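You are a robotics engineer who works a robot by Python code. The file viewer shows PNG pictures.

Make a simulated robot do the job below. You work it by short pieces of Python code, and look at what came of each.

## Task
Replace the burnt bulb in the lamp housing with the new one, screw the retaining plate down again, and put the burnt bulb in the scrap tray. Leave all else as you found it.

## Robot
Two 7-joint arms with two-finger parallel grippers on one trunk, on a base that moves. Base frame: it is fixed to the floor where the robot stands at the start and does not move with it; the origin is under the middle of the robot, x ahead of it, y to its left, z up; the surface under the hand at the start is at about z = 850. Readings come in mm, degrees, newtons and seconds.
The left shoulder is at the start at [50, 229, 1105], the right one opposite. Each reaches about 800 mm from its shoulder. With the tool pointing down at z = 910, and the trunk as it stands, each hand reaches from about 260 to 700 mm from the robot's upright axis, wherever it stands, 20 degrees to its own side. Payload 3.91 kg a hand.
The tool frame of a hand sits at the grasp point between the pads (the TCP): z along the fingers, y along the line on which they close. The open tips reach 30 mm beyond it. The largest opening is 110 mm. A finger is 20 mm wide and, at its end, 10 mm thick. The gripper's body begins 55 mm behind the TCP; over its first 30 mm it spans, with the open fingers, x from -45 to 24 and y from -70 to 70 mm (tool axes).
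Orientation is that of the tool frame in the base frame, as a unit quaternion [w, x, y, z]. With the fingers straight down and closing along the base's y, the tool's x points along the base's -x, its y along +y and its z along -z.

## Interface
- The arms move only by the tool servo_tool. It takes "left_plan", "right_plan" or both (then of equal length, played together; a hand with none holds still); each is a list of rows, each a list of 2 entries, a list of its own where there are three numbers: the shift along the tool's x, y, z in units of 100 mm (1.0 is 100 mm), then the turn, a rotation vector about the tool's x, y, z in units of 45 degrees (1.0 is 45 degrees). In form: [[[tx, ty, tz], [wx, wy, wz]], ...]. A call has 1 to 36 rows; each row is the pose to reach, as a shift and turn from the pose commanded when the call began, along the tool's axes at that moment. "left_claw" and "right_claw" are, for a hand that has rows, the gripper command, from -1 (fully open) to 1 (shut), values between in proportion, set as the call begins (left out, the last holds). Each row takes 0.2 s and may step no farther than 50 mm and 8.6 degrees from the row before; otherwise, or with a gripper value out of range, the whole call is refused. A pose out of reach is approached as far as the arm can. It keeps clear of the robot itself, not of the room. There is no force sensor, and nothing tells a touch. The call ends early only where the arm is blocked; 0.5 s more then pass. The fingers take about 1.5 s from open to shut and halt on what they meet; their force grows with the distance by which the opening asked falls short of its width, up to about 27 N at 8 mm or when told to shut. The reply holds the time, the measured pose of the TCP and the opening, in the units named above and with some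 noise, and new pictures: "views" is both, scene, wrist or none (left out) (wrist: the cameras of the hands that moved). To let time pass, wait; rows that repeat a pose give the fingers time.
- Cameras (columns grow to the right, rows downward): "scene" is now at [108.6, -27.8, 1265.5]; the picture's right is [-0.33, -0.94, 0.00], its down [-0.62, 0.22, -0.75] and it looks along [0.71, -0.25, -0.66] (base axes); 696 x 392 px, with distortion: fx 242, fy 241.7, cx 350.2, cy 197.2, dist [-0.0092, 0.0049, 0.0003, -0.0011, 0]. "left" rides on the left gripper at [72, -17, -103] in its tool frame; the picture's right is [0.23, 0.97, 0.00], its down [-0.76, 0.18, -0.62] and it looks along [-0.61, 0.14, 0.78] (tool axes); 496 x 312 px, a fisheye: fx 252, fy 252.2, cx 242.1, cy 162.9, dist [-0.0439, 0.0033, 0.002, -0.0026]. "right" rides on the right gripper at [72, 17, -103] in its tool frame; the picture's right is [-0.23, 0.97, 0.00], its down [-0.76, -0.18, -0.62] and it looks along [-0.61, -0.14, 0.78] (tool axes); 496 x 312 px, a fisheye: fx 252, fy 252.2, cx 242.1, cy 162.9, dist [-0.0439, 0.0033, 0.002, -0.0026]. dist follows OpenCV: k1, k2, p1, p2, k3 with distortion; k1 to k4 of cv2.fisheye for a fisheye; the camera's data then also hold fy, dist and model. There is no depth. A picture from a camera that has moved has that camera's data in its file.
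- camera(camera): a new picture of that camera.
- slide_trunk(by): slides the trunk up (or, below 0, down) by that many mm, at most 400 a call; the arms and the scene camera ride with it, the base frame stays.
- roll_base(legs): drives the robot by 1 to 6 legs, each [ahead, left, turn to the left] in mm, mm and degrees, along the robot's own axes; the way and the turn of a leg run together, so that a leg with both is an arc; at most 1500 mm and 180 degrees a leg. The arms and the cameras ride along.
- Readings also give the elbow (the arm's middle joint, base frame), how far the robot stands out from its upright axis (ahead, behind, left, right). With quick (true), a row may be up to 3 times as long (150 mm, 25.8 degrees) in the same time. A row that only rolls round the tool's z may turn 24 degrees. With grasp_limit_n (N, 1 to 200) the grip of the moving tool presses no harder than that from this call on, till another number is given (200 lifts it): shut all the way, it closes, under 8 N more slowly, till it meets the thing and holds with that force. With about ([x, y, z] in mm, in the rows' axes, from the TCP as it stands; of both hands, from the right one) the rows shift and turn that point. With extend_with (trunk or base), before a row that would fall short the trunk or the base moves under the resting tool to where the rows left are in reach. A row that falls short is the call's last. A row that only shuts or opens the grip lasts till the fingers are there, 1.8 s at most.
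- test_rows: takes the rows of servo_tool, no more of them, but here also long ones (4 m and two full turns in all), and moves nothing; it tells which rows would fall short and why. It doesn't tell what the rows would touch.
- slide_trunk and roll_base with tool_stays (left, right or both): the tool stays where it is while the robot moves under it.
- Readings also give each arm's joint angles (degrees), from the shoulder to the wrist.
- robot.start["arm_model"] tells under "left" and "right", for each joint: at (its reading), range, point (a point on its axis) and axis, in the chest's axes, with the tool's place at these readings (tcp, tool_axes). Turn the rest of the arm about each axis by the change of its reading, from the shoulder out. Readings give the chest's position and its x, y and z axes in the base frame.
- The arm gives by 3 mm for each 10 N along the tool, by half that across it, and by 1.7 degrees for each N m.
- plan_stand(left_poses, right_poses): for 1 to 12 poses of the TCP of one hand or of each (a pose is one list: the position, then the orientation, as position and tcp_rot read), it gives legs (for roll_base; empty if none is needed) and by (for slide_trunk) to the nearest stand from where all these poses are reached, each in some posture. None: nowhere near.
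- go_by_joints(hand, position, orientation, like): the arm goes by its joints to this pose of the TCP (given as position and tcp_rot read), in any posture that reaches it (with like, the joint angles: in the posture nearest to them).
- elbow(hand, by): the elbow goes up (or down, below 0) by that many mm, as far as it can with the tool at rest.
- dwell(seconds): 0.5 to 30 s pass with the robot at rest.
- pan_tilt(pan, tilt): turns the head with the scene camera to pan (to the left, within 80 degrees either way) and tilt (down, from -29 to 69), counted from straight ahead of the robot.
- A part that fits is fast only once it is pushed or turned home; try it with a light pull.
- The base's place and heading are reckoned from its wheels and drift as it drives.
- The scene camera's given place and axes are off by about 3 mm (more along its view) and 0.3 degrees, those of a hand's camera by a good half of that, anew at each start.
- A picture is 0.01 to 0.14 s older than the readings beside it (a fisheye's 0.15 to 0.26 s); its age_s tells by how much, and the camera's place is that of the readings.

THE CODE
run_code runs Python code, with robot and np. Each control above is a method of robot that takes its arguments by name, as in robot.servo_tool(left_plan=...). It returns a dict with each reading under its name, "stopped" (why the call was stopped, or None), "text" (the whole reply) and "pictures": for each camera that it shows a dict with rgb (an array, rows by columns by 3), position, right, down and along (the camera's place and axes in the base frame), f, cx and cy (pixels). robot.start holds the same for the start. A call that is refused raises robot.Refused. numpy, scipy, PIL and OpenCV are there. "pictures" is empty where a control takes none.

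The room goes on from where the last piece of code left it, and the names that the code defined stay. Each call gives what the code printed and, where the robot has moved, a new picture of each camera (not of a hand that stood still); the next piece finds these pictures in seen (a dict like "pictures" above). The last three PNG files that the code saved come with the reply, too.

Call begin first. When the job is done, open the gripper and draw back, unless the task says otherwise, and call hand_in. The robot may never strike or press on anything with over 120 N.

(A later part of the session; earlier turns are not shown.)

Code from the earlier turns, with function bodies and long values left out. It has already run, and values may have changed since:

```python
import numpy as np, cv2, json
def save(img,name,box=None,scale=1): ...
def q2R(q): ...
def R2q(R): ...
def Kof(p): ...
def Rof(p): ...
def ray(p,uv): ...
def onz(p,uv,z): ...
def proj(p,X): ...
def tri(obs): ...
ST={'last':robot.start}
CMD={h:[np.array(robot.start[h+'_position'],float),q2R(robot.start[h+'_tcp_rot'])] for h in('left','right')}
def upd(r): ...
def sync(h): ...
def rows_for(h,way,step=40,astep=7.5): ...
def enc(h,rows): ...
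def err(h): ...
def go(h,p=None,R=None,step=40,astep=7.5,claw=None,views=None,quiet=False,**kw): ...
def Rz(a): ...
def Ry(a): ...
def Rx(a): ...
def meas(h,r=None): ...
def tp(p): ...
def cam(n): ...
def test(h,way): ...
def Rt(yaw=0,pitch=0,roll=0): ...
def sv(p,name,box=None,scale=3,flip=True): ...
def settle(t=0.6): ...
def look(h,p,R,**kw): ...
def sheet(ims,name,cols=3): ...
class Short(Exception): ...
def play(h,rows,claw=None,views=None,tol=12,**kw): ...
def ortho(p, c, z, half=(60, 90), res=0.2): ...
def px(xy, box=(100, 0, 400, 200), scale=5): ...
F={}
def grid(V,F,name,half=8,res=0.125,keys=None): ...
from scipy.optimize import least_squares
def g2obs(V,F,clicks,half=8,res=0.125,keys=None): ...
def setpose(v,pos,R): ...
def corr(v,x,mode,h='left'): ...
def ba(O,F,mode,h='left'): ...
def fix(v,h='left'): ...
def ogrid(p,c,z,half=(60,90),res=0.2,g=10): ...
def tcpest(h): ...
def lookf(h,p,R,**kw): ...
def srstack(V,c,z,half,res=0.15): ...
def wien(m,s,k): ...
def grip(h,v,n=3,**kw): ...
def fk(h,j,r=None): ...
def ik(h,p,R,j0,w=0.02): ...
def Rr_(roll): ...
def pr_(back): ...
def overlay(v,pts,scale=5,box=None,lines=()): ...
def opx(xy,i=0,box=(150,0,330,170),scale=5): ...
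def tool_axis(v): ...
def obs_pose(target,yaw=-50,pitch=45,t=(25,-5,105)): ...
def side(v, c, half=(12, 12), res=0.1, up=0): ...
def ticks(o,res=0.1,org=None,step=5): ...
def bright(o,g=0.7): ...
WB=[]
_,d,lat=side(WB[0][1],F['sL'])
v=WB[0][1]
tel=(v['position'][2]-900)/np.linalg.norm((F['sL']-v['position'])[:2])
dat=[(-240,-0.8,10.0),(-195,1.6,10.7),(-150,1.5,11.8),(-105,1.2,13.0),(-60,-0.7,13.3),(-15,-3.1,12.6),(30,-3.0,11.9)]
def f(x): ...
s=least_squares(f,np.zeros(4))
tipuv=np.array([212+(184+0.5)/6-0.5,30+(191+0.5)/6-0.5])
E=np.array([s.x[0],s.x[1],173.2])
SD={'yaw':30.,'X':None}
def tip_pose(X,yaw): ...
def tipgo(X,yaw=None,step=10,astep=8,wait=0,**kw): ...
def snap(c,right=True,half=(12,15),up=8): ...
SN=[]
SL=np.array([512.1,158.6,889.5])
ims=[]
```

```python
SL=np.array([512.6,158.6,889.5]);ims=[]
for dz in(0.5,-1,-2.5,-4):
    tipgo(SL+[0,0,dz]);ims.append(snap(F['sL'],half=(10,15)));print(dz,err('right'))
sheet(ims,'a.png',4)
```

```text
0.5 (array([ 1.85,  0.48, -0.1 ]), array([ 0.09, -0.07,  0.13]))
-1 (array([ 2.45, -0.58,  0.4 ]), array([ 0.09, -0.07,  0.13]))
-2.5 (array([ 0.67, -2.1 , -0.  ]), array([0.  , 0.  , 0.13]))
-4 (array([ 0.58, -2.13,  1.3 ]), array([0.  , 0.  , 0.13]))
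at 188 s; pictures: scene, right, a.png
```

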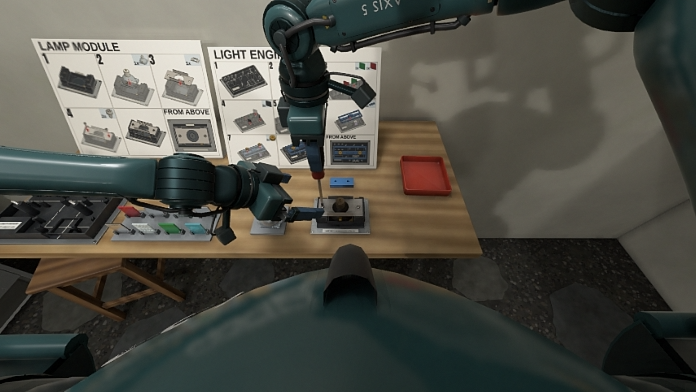

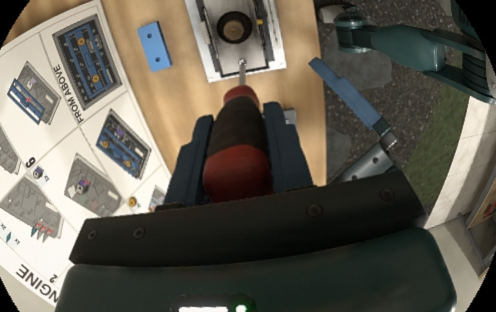

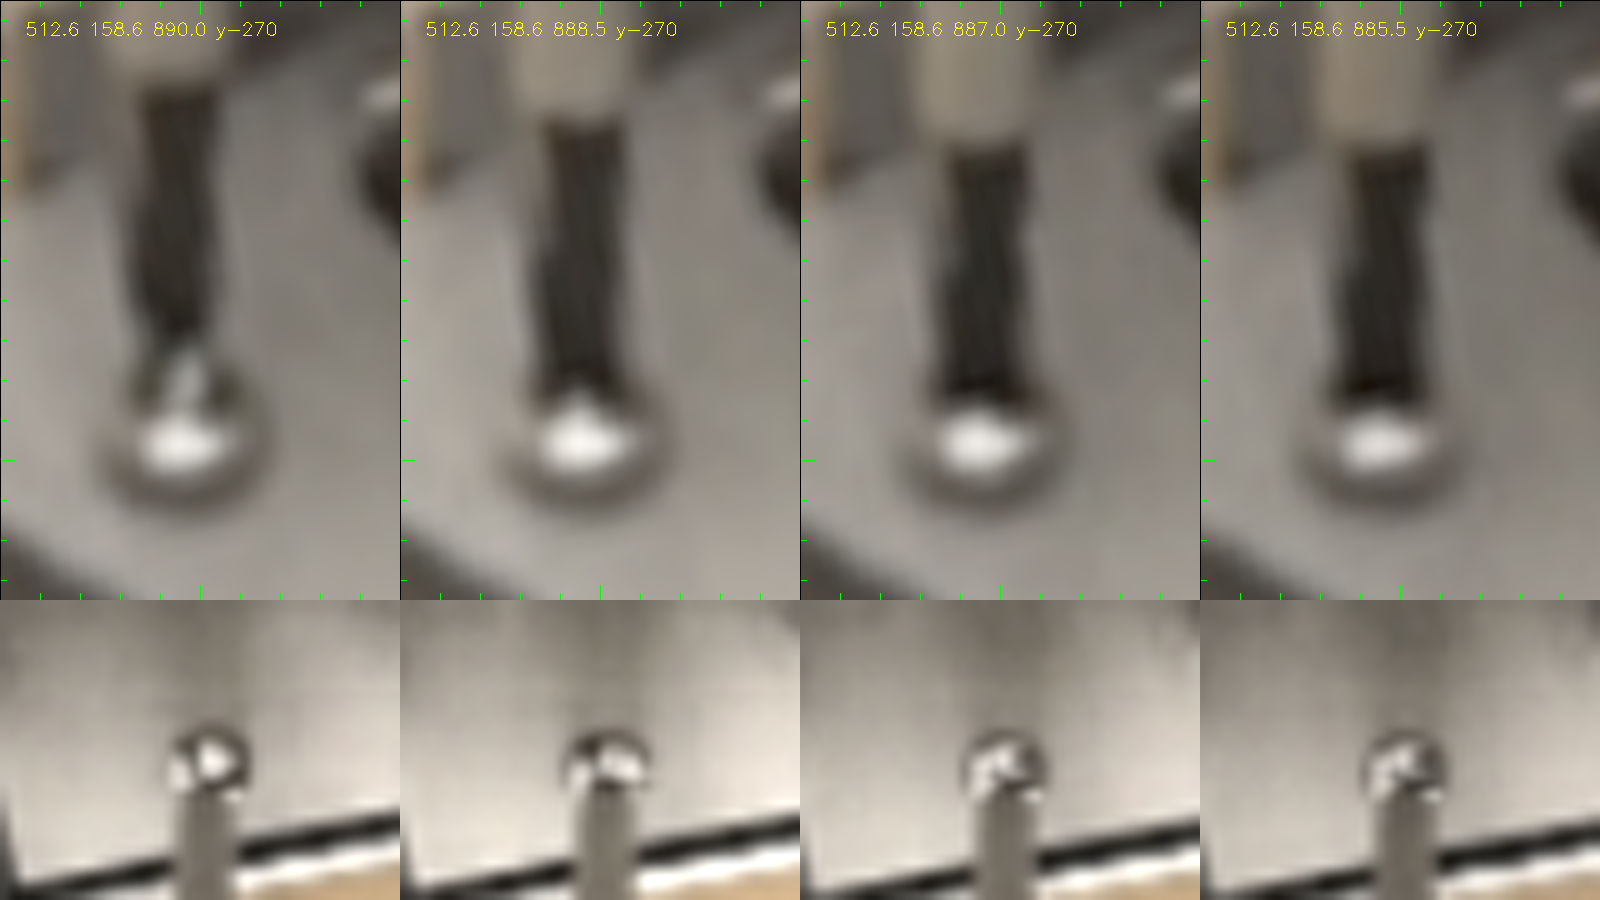

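```python
def edge(a,c,zr=(10,26),lat0=-0.8):
    o,_,_=side(a,c,(4,(zr[1]-zr[0])/2),0.05,(zr[0]+zr[1])/2);g=o.astype(float).mean(2)
    i0=int((4+lat0)/0.05);pr=g[:,i0-20:i0+20].mean(1);pr=np.convolve(pr,np.ones(9)/9,'same');gr=pr[:-24]-pr[24:]
    k=np.argmax(gr[10:-10])+10;w=np.clip(gr[max(k-25,0):k+25]-0.5*gr[k],0,None);kk=(w*np.arange(max(k-25,0),max(k-25,0)+len(w))).sum()/w.sum()
    return round(zr[1]-(kk+12)*0.05,2)
print([edge(s_[0],F['sL']) for s_ in SN])
ims=[]
tipgo(SL+[0,0,-6.3],wait=1)
for yaw in(-270,-255,-240,-225,-210,-195,-180,-165):
    tipgo(SL+[0,0,-6.3],yaw,astep=5);ims.append(snap(F['sL'],half=(10,15))[:600]);print(yaw,edge(SN[-1][0],F['sL']),err('right'))
sheet(ims,'a.png',4)
```

```text
[np.float64(20.36), np.float64(20.12), np.float64(20.18), np.float64(19.05), np.float64(17.0), np.float64(15.8), np.float64(15.75)]
-270 15.77 (array([ 0.39, -2.2 ,  3.5 ]), array([ 0.  ,  0.  , -0.06]))
-255 15.72 (array([ 0.08, -2.24,  3.4 ]), array([ 0.05, -0.15, -0.03]))
-240 14.86 (array([ 1.43, -1.75,  2.2 ]), array([ 0.14, -0.29,  0.06]))
-225 14.86 (array([ 0.73, -1.56,  3.5 ]), array([ 0.11, -0.02,  0.05]))
-210 14.92 (array([ 0.78, -2.2 ,  2.  ]), array([ 0.1 , -0.12, -0.01]))
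-195 14.98 (array([ 1.16, -2.72,  3.4 ]), array([0.11, 0.12, 0.12]))
-180 14.98 (array([ 0.88, -1.53,  3.1 ]), array([ 0.25, -0.07,  0.01]))
-165 14.92 (array([ 0.95, -1.93,  3.2 ]), array([0.22, 0.07, 0.01]))
at 199 s; pictures: scene, right, a.png
```

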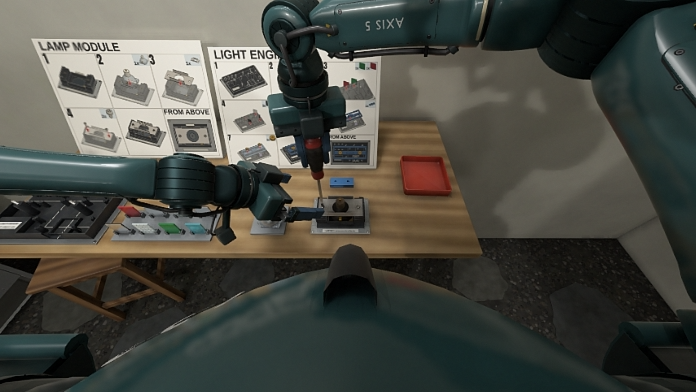

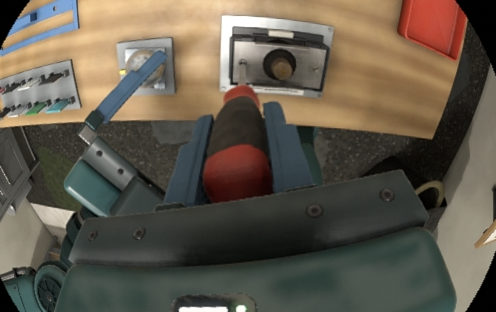

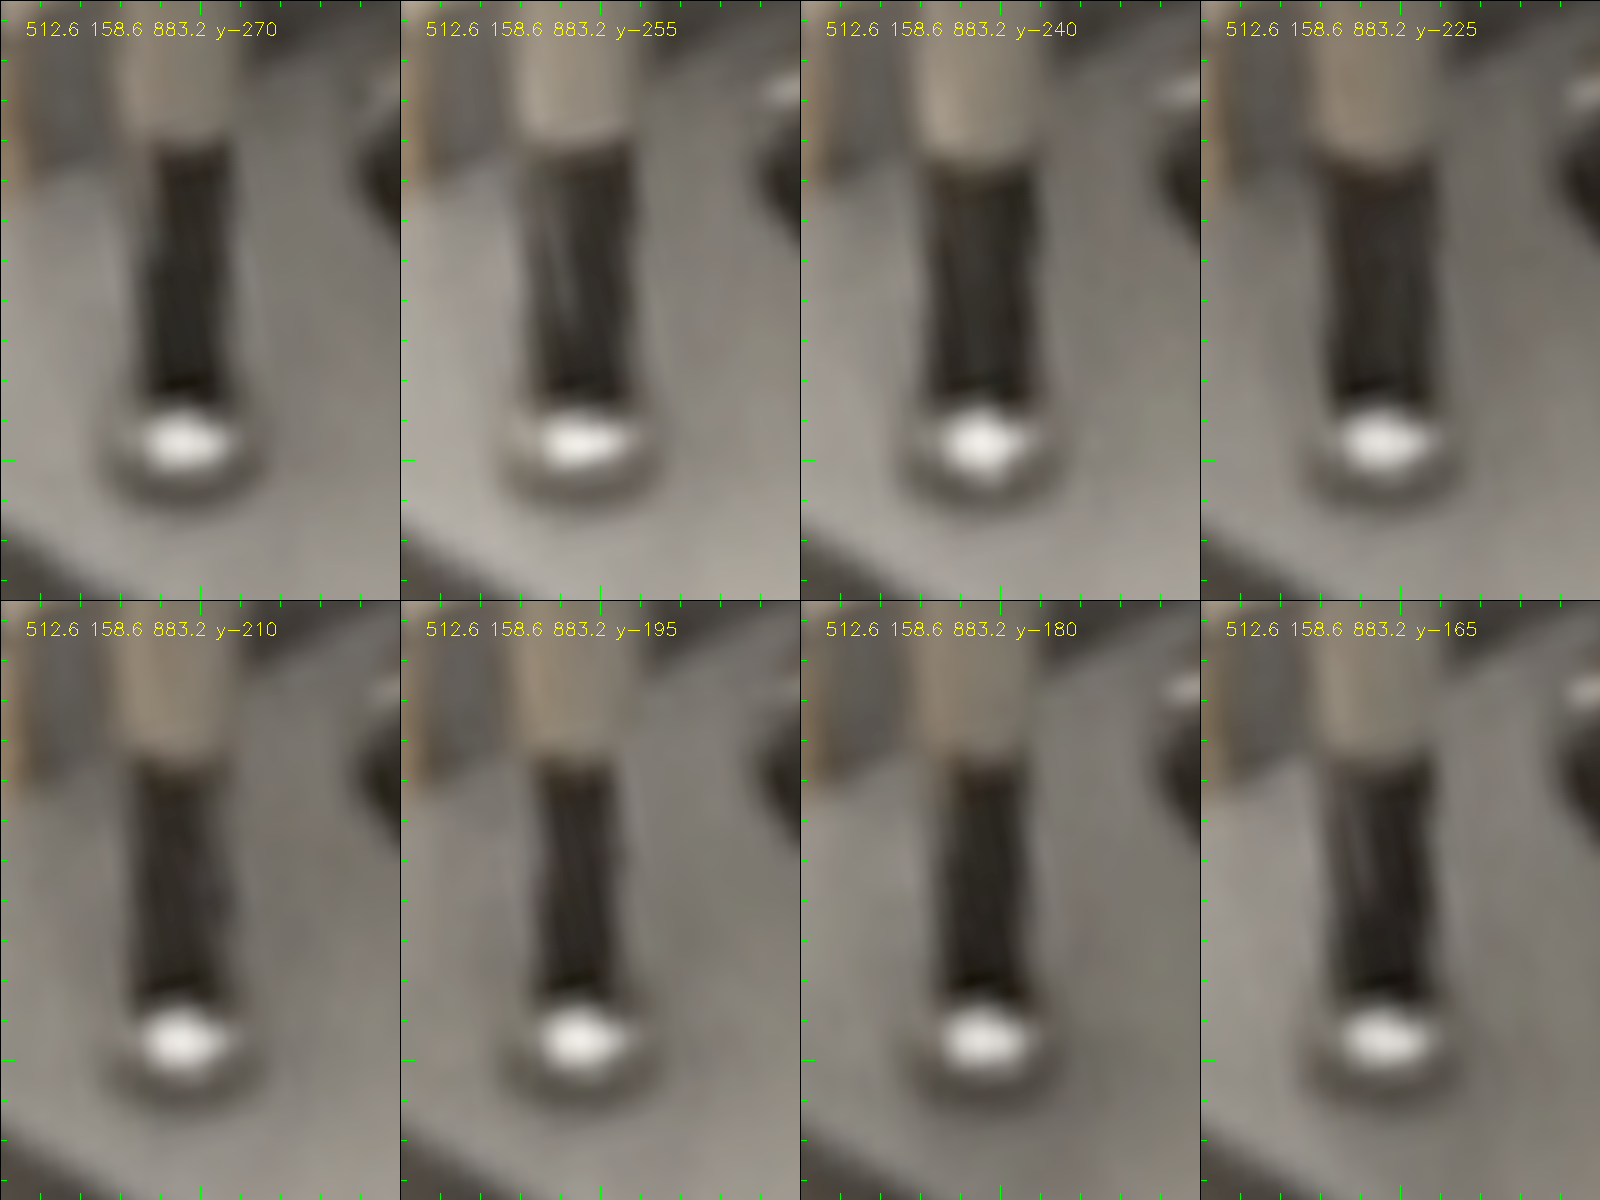

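```python
def headz(a,c,zr=(-3,14),lat0=-0.8):
    o,_,_=side(a,c,(6,(zr[1]-zr[0])/2),0.05,(zr[0]+zr[1])/2);g=cv2.GaussianBlur(o.astype(float).mean(2),(0,0),5)
    y,x=np.unravel_index(np.argmax(g),g.shape);m=g>g.max()-0.25*(g.max()-np.median(g));n,lab=cv2.connectedComponents(m.astype(np.uint8));ys,xs=np.nonzero(lab==lab[y,x])
    return round(float(zr[1]-ys.mean()*0.05),2),round(float(xs.mean()*0.05-6),2)
print([headz(s_[0],F['sL']) for s_ in SN[3:]])
ims=[]
for yaw in(-100,-30,45):
    tipgo(SL+[0,0,-6.3],yaw);ims.append(snap(F['sL'],half=(10,15)));print(yaw,edge(SN[-1][0],F['sL']),headz(SN[-1][0],F['sL']),err('right'))
tipgo(SL+[0,0,4],step=4);ims.append(snap(F['sL'],half=(10,15)));print(edge(SN[-1][0],F['sL']),headz(SN[-1][0],F['sL']))
sheet(ims,'a.png',4);print(ST['last']['right_joint angles'])
```

```text
[(0.81, -0.97), (0.87, -0.95), (0.83, -1.1), (0.79, -1.04), (0.86, -0.85), (0.84, -1.07), (0.83, -0.93), (0.88, -0.91), (0.93, -0.97), (1.01, -1.04), (1.01, -0.88), (1.01, -0.78)]
-100 14.95 (1.16, -0.62) (array([ 1.83, -0.99,  2.6 ]), array([-0.07, -0.09, -0.11]))
-30 15.29 (1.29, -0.53) (array([ 0.51, -0.89,  3.7 ]), array([-0.14, -0.33, -0.01]))
45 15.66 (1.33, -0.51) (array([ 2.15, -1.7 ,  3.4 ]), array([ 0.19,  0.12, -0.11]))
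21.15 (1.34, -0.46)
[97.9, 3.7, -90.0, 82.5, -82.0, 91.4, -146.7]
at 209 s; pictures: scene, right, a.png
```

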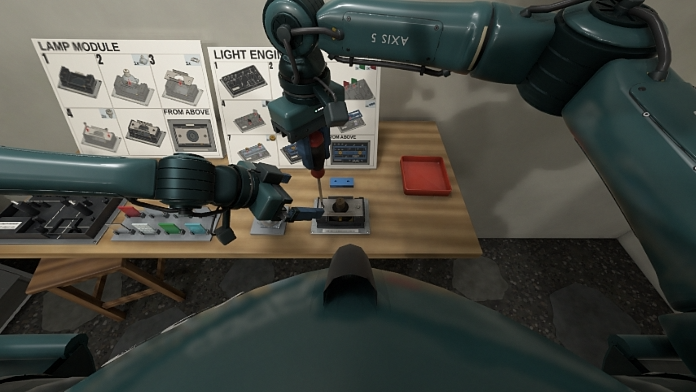

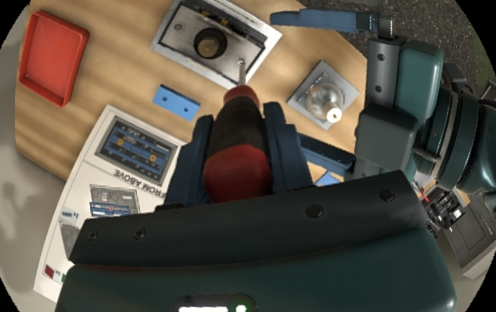

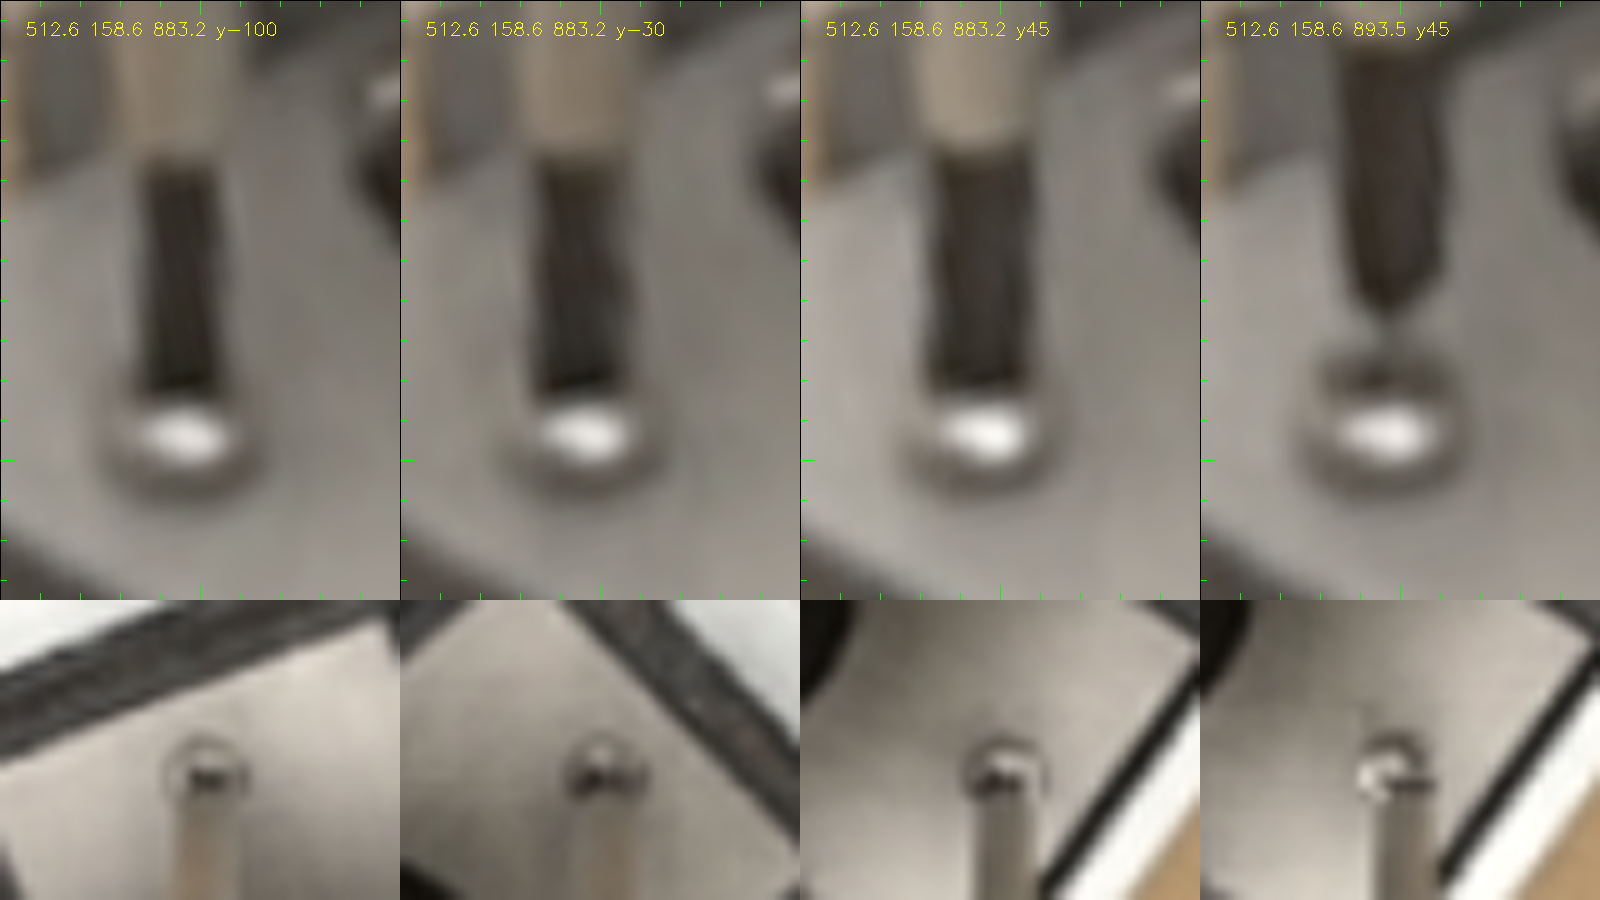

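```python
def stroke(S,c,h,y0,y1,press=5.6,lift=4.5,pitch=0.7,lat0=-0.8,h0=0.83):
    # h: present rise of the head over its tight height
    tipgo(S+[0,0,h+lift],y0)
    tipgo(S+[0,0,h-press],step=2.5,wait=1);settle(0.5);a=fix(cam('left'));zr=(h+h0-3,h+h0+4)
    e0=edge(a,c,(10+h,22+h),lat0);z0=headz(a,c,zr)
    dh=pitch*(y1-y0)/360
    tipgo(S+[0,0,h+dh-press],y1);settle(0.5);a=fix(cam('left'));e1=edge(a,c,(10+h,22+h),lat0);z1=headz(a,c,zr)
    tipgo(S+[0,0,h+dh+lift],step=3);im=snap(c,right=False,half=(8,15),up=11);z2=headz(SN[-1][0],c,(zr[0],zr[1]+8))
    print('edge',e0,e1,'head',z0,z1,z2)
    return z1[0]-h0,z2[0]-h0,im
h=0.5;ims=[]
for i in range(4):
    h1,h2,im=stroke(SL,F['sL'],h,-229,45);ims.append(im)
    ok=0.3<h1-h<0.8 and abs(h2-h1)<0.3;h=h1
    if not ok: break
sheet(ims,'a.png',4);print(h)
```

```text
edge 15.65 15.96 head (1.45, -0.85) (1.97, -0.66) (1.92, -0.65)
edge 16.31 16.75 head (2.01, -0.56) (2.5, -0.4) (2.43, -0.29)
edge 16.61 17.24 head (2.61, -0.86) (3.24, -0.83) (3.21, -0.74)
edge 17.29 17.86 head (3.2, -0.68) (3.67, -0.45) (3.61, -0.58)
2.84
at 288 s; pictures: scene, right, a.png
```

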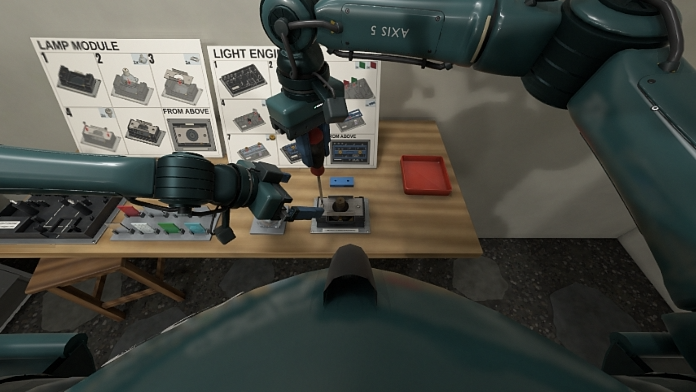

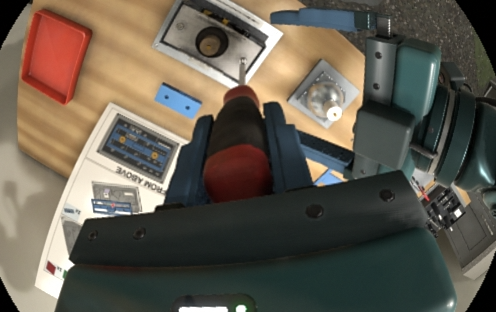

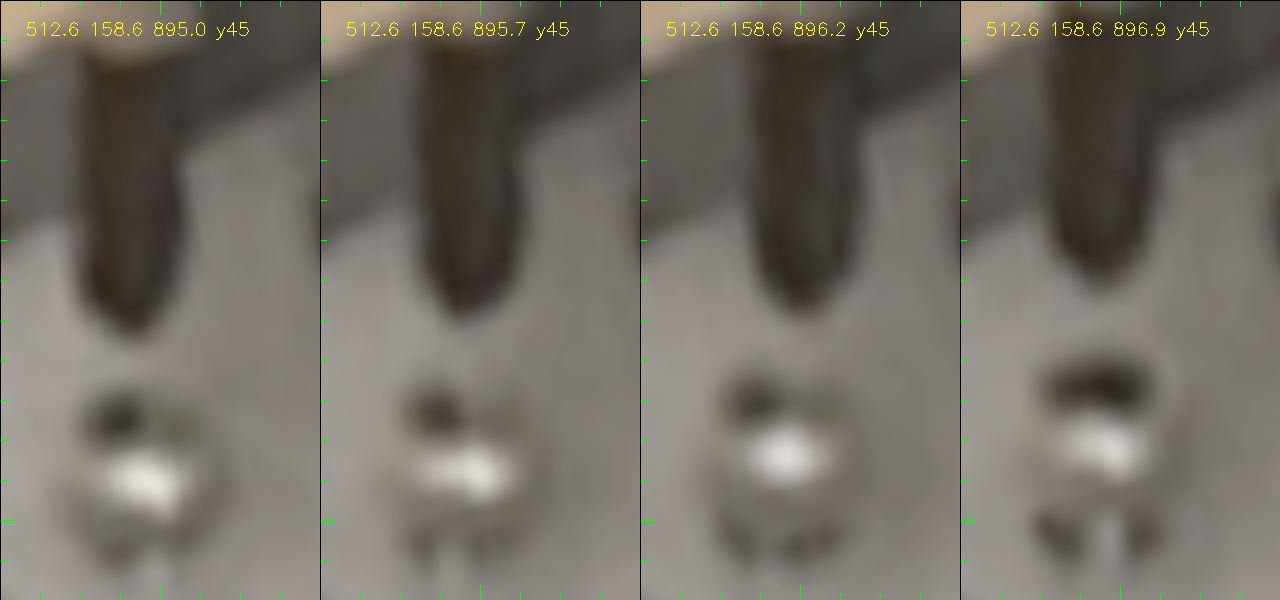

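```python
ims=[];NS={'L':5}
for i in range(5):
    h1,h2,im=stroke(SL,F['sL'],h,-229,45);ims.append(im);NS['L']+=1
    ok=0.3<h1-h<0.8 and abs(h2-h1)<0.3;h=h1
    if not ok: break
sheet(ims,'a.png',5);print(h,NS)
```

```text
edge 17.85 18.47 head (3.97, -1.12) (4.45, -0.52) (4.36, -0.72)
edge 18.47 18.62 head (4.39, -0.37) (4.55, -0.58) (4.6, -0.39)
3.7199999999999998 {'L': 7}
at 327 s; pictures: scene, a.png
```

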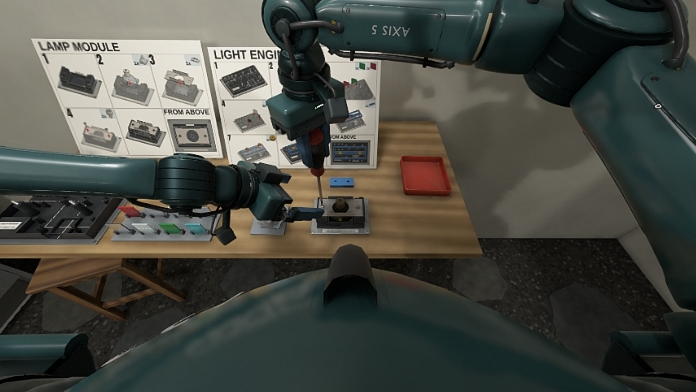

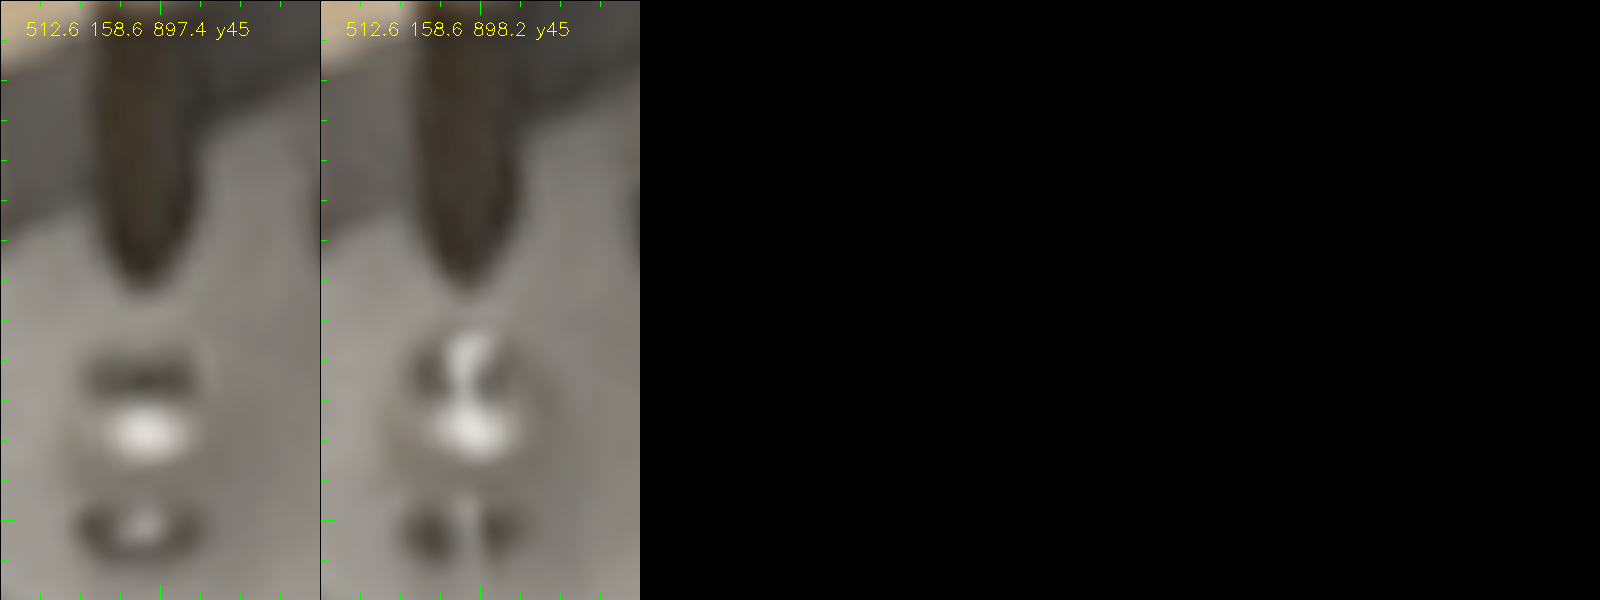

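```python
def hs(c,h,lat0=-0.8,h0=0.83):
    settle(0.5);a=fix(cam('left'));return edge(a,c,(10+h,22+h),lat0),headz(a,c,(h+h0-2.5,h+h0+2.5))
tipgo(SL+[0,0,h+4.5],-270)
ims=[snap(F['sL'],right=False,half=(8,15),up=11)]
tipgo(SL+[0,0,h-4.8],step=2.5,wait=1);print(hs(F['sL'],h))
for yaw in range(-225,46,45):
    tipgo(SL+[0,0,h-4.6],yaw);print(yaw,hs(F['sL'],h))
ims.append(snap(F['sL'],right=False,half=(8,15),up=11))
for dz in(-2,0,5):
    tipgo(SL+[0,0,h+dz],step=1.5);ims.append(snap(F['sL'],right=False,half=(8,15),up=11))
sheet(ims,'a.png',5)
```

```text
(np.float64(18.7), (4.42, -0.25))
-225 (np.float64(19.01), (4.62, -0.26))
-180 (np.float64(18.97), (4.64, -0.35))
-135 (np.float64(18.85), (4.59, -0.4))
-90 (np.float64(18.69), (4.69, -0.32))
-45 (np.float64(18.16), (4.63, -0.35))
0 (np.float64(16.8), (4.73, -0.29))
45 (np.float64(16.64), (4.74, -0.36))
at 357 s; pictures: scene, right, a.png
```

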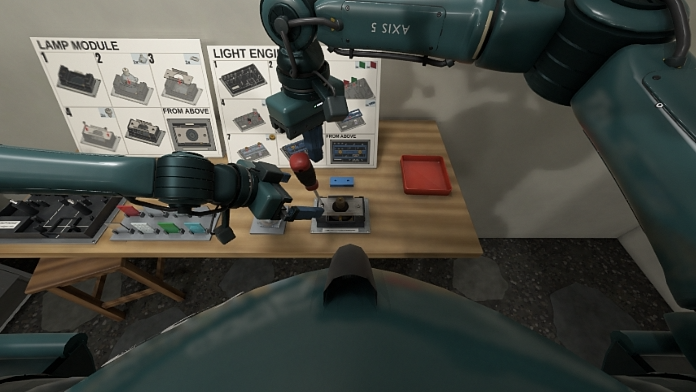

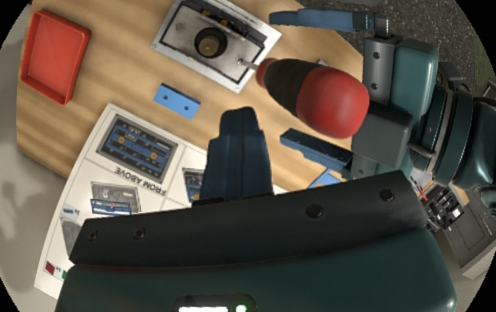

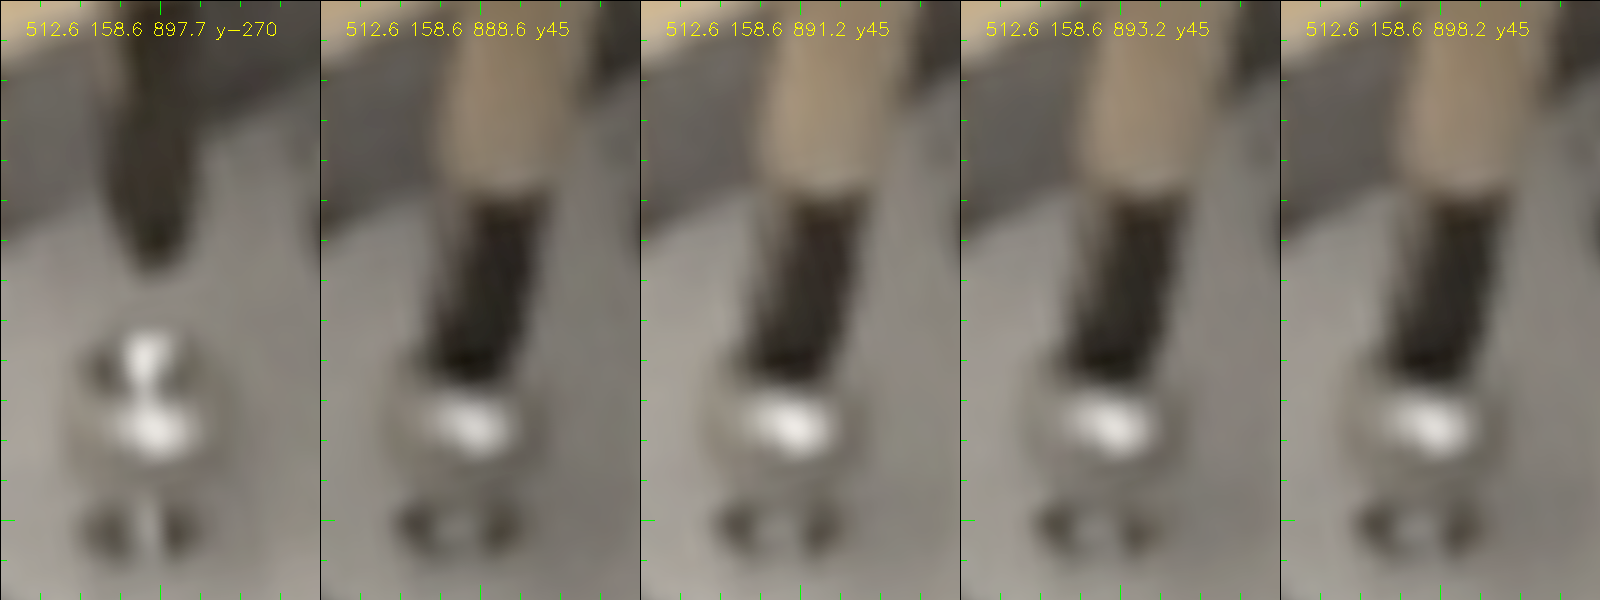

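```python
settle(1);print(ST['last']['text'])
a=fix(cam('left'));b=fix(cam('right'),'right');s=cam('scene')
sv(s,'a.png',(220,110,400,240),7,flip=False)
sheet([cv2.resize(a['rgb'][:230,60:420],None,fx=2.5,fy=2.5,interpolation=cv2.INTER_CUBIC),cv2.resize(b['rgb'][:230,120:480],None,fx=2.5,fy=2.5,interpolation=cv2.INTER_CUBIC)],'b.png',2)
sheet([x[1]['rgb'][30:220,170:320] for x in [SN[0],SN[6]]+SN[14:]],'c.png',9)
```

```text
clock: 357.5
left_position: [524.7, 25.1, 977.0]
left_tcp_rot: [0.313, 0.533, 0.754, -0.221]
left_opening: 109.7
left_joint angles: [99.9, 57.4, -121.4, 133.0, -138.1, 33.2, -129.0]
left_elbow: [491.7, 432.1, 1219.9]
right_position: [533.9, -32.7, 1070.5]
right_tcp_rot: [0.0, -0.214, 0.977, 0.001]
right_opening: 0.0
right_joint angles: [100.6, 3.6, -91.9, 82.3, -79.2, 90.1, -147.2]
right_elbow: [355.8, -277.1, 1254.6]
trunk travel left (down, up): [-420.0, 83.0]
robot x, y, heading: [109.6, 65.5, -20.9]
stands out: [491.0, 295.0, 548.0, 295.0]
chest position: [106.5, 65.3, 1197.7]
chest axes: [[0.9333, -0.3591, 0.0], [0.3591, 0.9333, 0.0], [0.0, 0.0, 1.0]]
head pan, tilt: [0.1, 52.1]
at 358 s; pictures: scene, a.png, b.png, c.png
```

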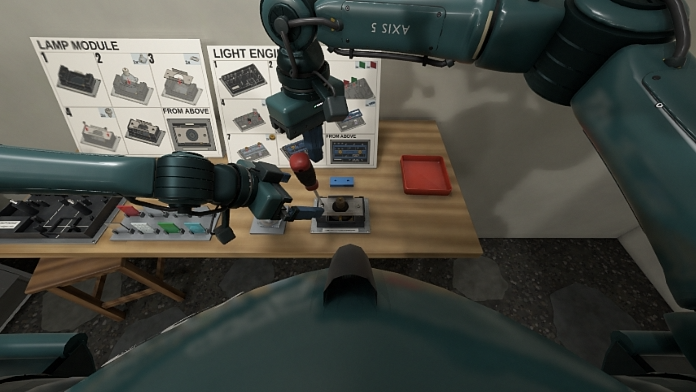

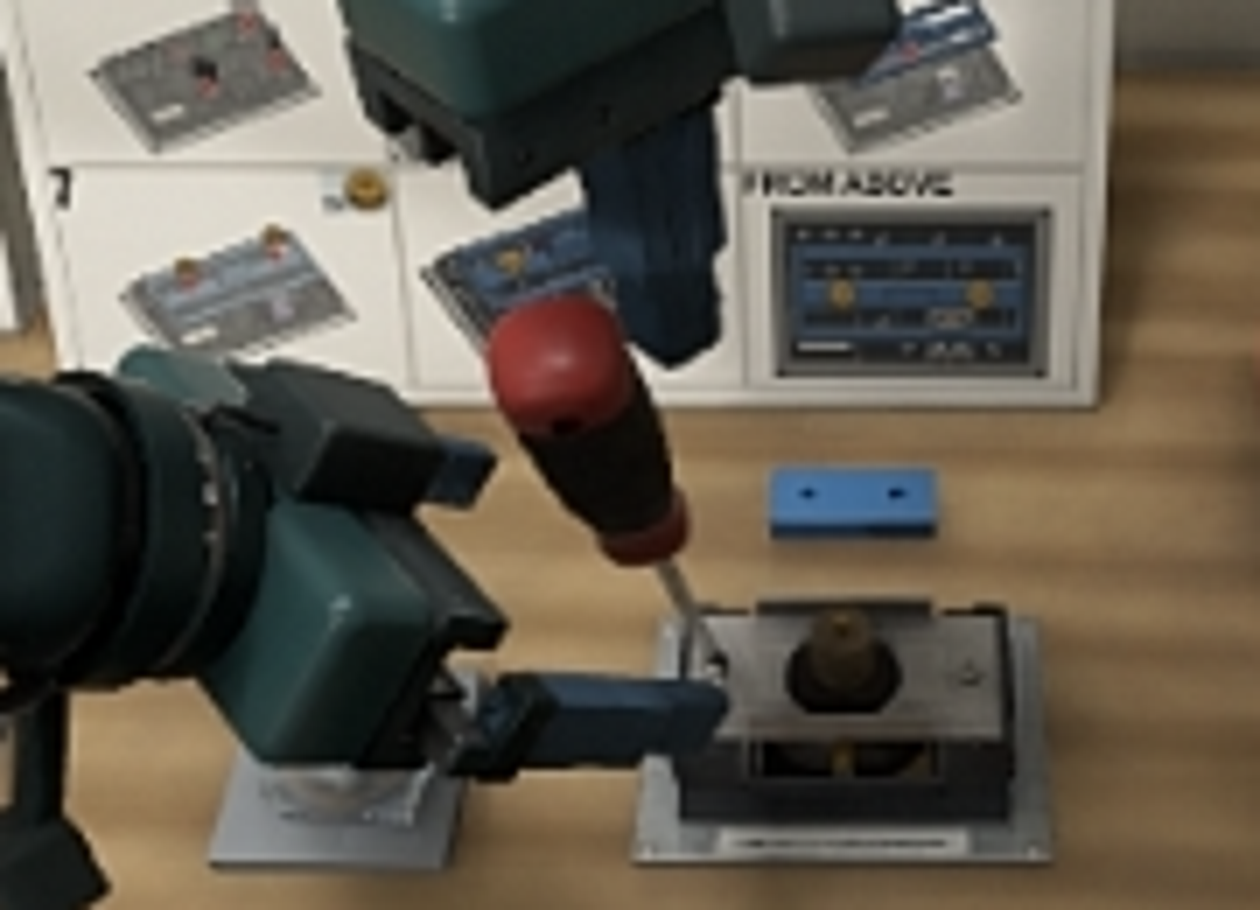

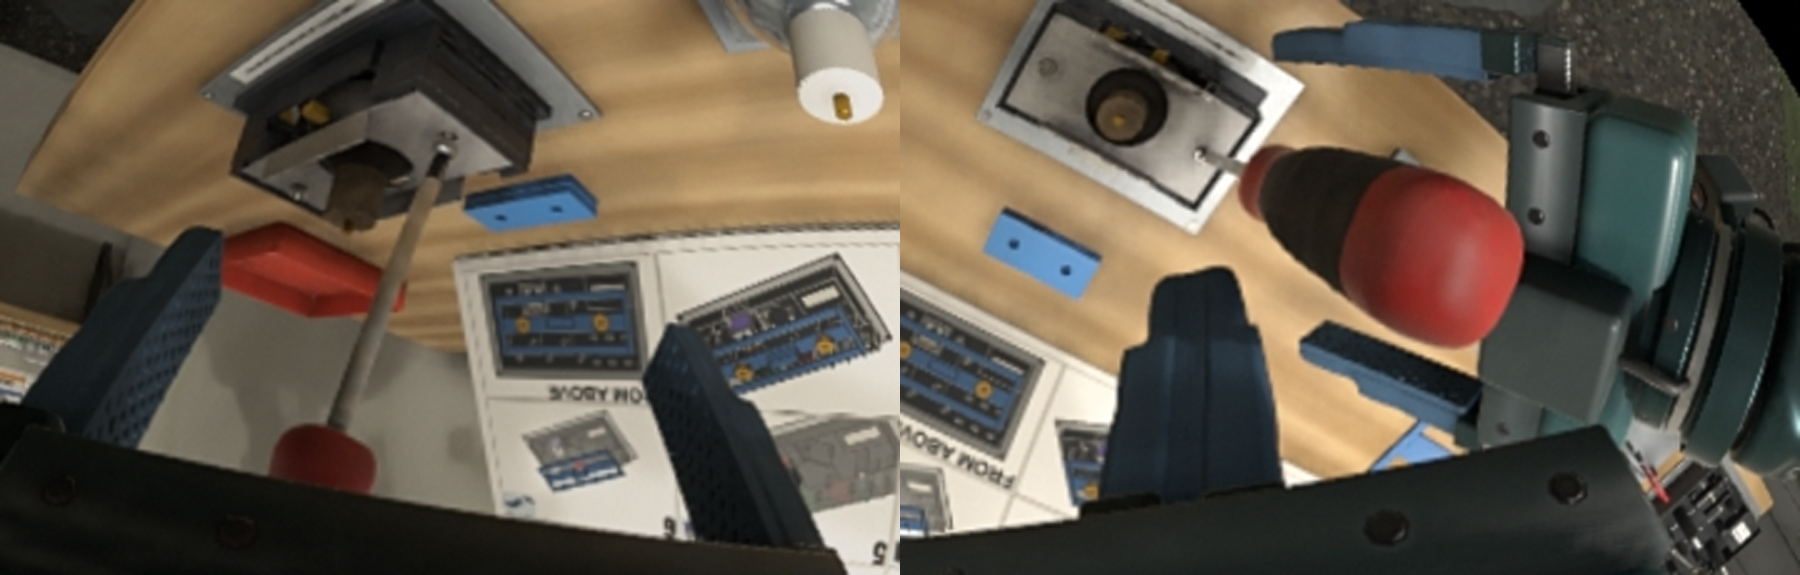

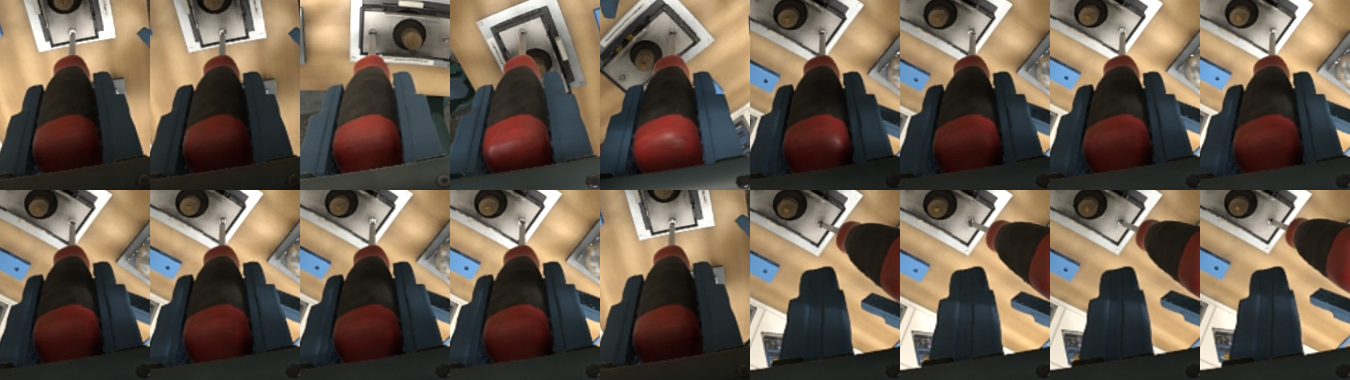

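```python
def u1(xy): return (60+(xy[0]+.5)/2.5-.5,(xy[1]+.5)/2.5-.5)
def u2(xy): return (120+(xy[0]-900+.5)/2.5-.5,(xy[1]+.5)/2.5-.5)
def u3(xy): return (220+(xy[0]+.5)/7-.5,110+(xy[1]+.5)/7-.5)
T0=np.array([513.6,157.3,890.5])
print(proj(a,T0),u1((443,152)),proj(b,T0),u2((1203,154)),proj(s,T0),u3((715,665)))
def dirv(x): v=np.array([x[0],x[1],1.]);return v/np.linalg.norm(v)
def ldist(v,uv,D):
    p0=proj(v,T0+D*60);p1=proj(v,T0+D*190);t=(p1-p0)/np.linalg.norm(p1-p0);n=np.array([-t[1],t[0]])
    P_=proj(v,T0+np.outer(np.linspace(0,220,221),D));i=np.argmin(np.linalg.norm(P_-uv,axis=1));return (np.array(uv)-P_[i])@n
def f(x):
    D=dirv(x);return [ldist(a,u1((338,428)),D),ldist(a,u1((383,300)),D),ldist(b,u2((1432,257)),D),ldist(b,u2((1310,205)),D)]
so=least_squares(f,[-.2,.3]);D=dirv(so.x);print(D,so.fun,'tilt',np.degrees(np.arccos(D[2])),'az',np.degrees(np.arctan2(D[1],D[0])))
pl_,Rl_=meas('left')
for t in(0,100,125,150,175,202): print(t,T0+D*t,Rl_.T@(T0+D*t-pl_))
ax=[T0+D*t for t in(0,50,100,125,150,175,202)]
sheet([overlay(a,ax,3,(140,20,340,220)),overlay(b,ax,3,(220,0,420,200)),overlay(s,ax,6,(260,130,360,230))],'a.png',3)
```

```text
[236.92  56.66] (236.9, 60.5) [241.33  60.85] (240.9, 61.3) [322.64 204.88] (321.7142857142857, 204.57142857142856)
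[-0.26  0.11  0.96] [-0.14 -0.19 -1.14  2.19] tilt 16.44978391553714 az 157.8950031902088
0 [513.6 157.3 890.5] [ 20.78  -8.1  101.64]
100 [487.36 167.96 986.41] [-29.46 -21.35  16.21]
125 [ 480.8   170.62 1010.38] [-42.03 -24.67  -5.15]
150 [ 474.25  173.28 1034.36] [-54.59 -27.98 -26.51]
175 [ 467.69  175.95 1058.34] [-67.15 -31.3  -47.87]
202 [ 460.6   178.83 1084.23] [-80.72 -34.87 -70.94]
at 358 s; pictures: a.png
```

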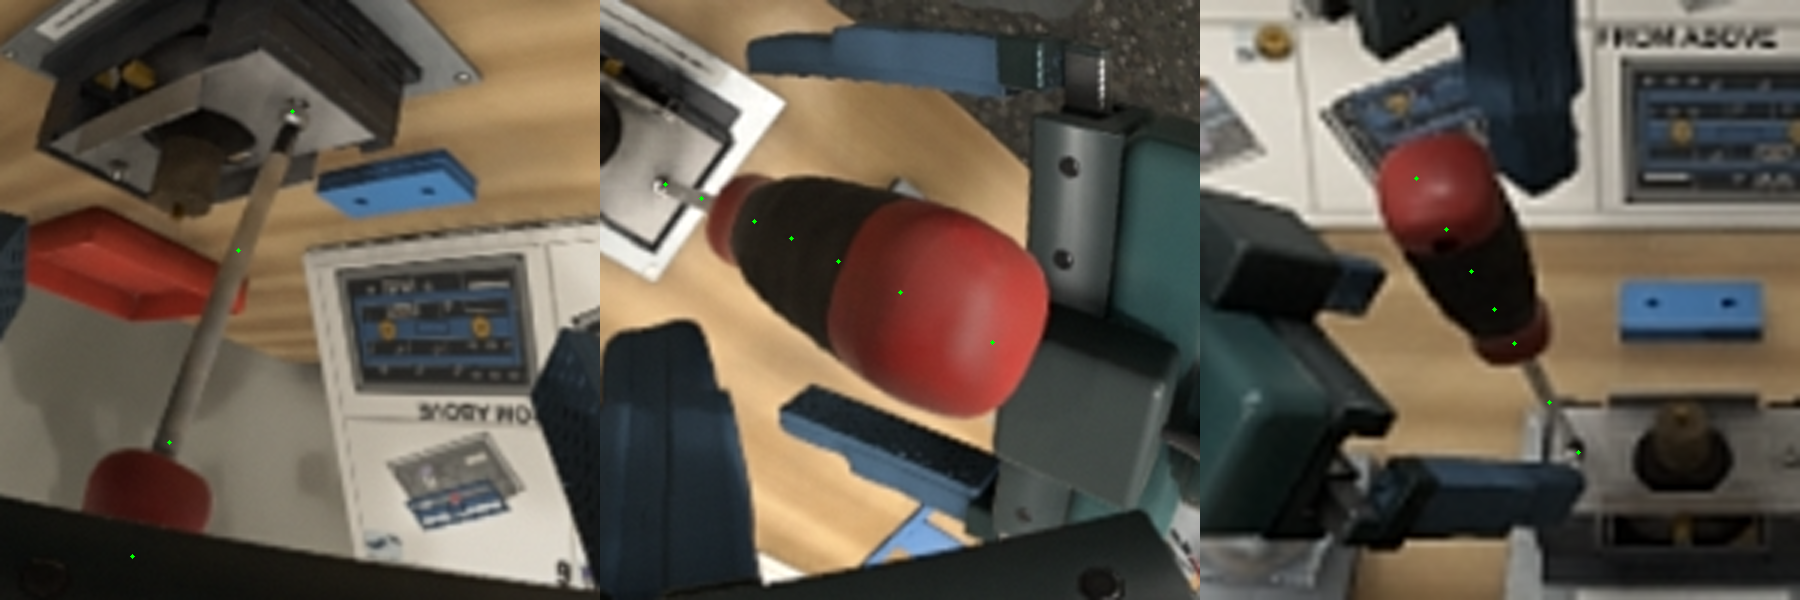

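```python
go('right',CMD['right'][0]+[0,0,95],step=20)
go('left',CMD['left'][0]-CMD['left'][1][:,2]*35,step=8);settle()
a2=fix(cam('left'));b2=fix(cam('right'),'right');s2=cam('scene')
sheet([overlay(a2,ax,3,(140,20,340,220)),overlay(b2,ax,3,(180,0,380,200)),overlay(s2,ax,6,(260,130,360,230))],'a.png',3)
```

```text
right at [ 511.81  153.74 1166.1 ] err [ 0.53 -2.52 -0.32] [0.19 0.12 0.11] open 0.0 j [109.6, 2.0, -86.5, 75.4, -71.7, 98.6, -150.3]
left at [ 465.57  223.29 1004.1 ] err [ 0.31  0.55 -0.39] [-0.04 -0.06 -0.1 ] open 109.7 j [106.8, 63.8, -123.7, 138.1, -130.3, 33.8, -135.7]
at 361 s; pictures: scene, right, left, a.png
```

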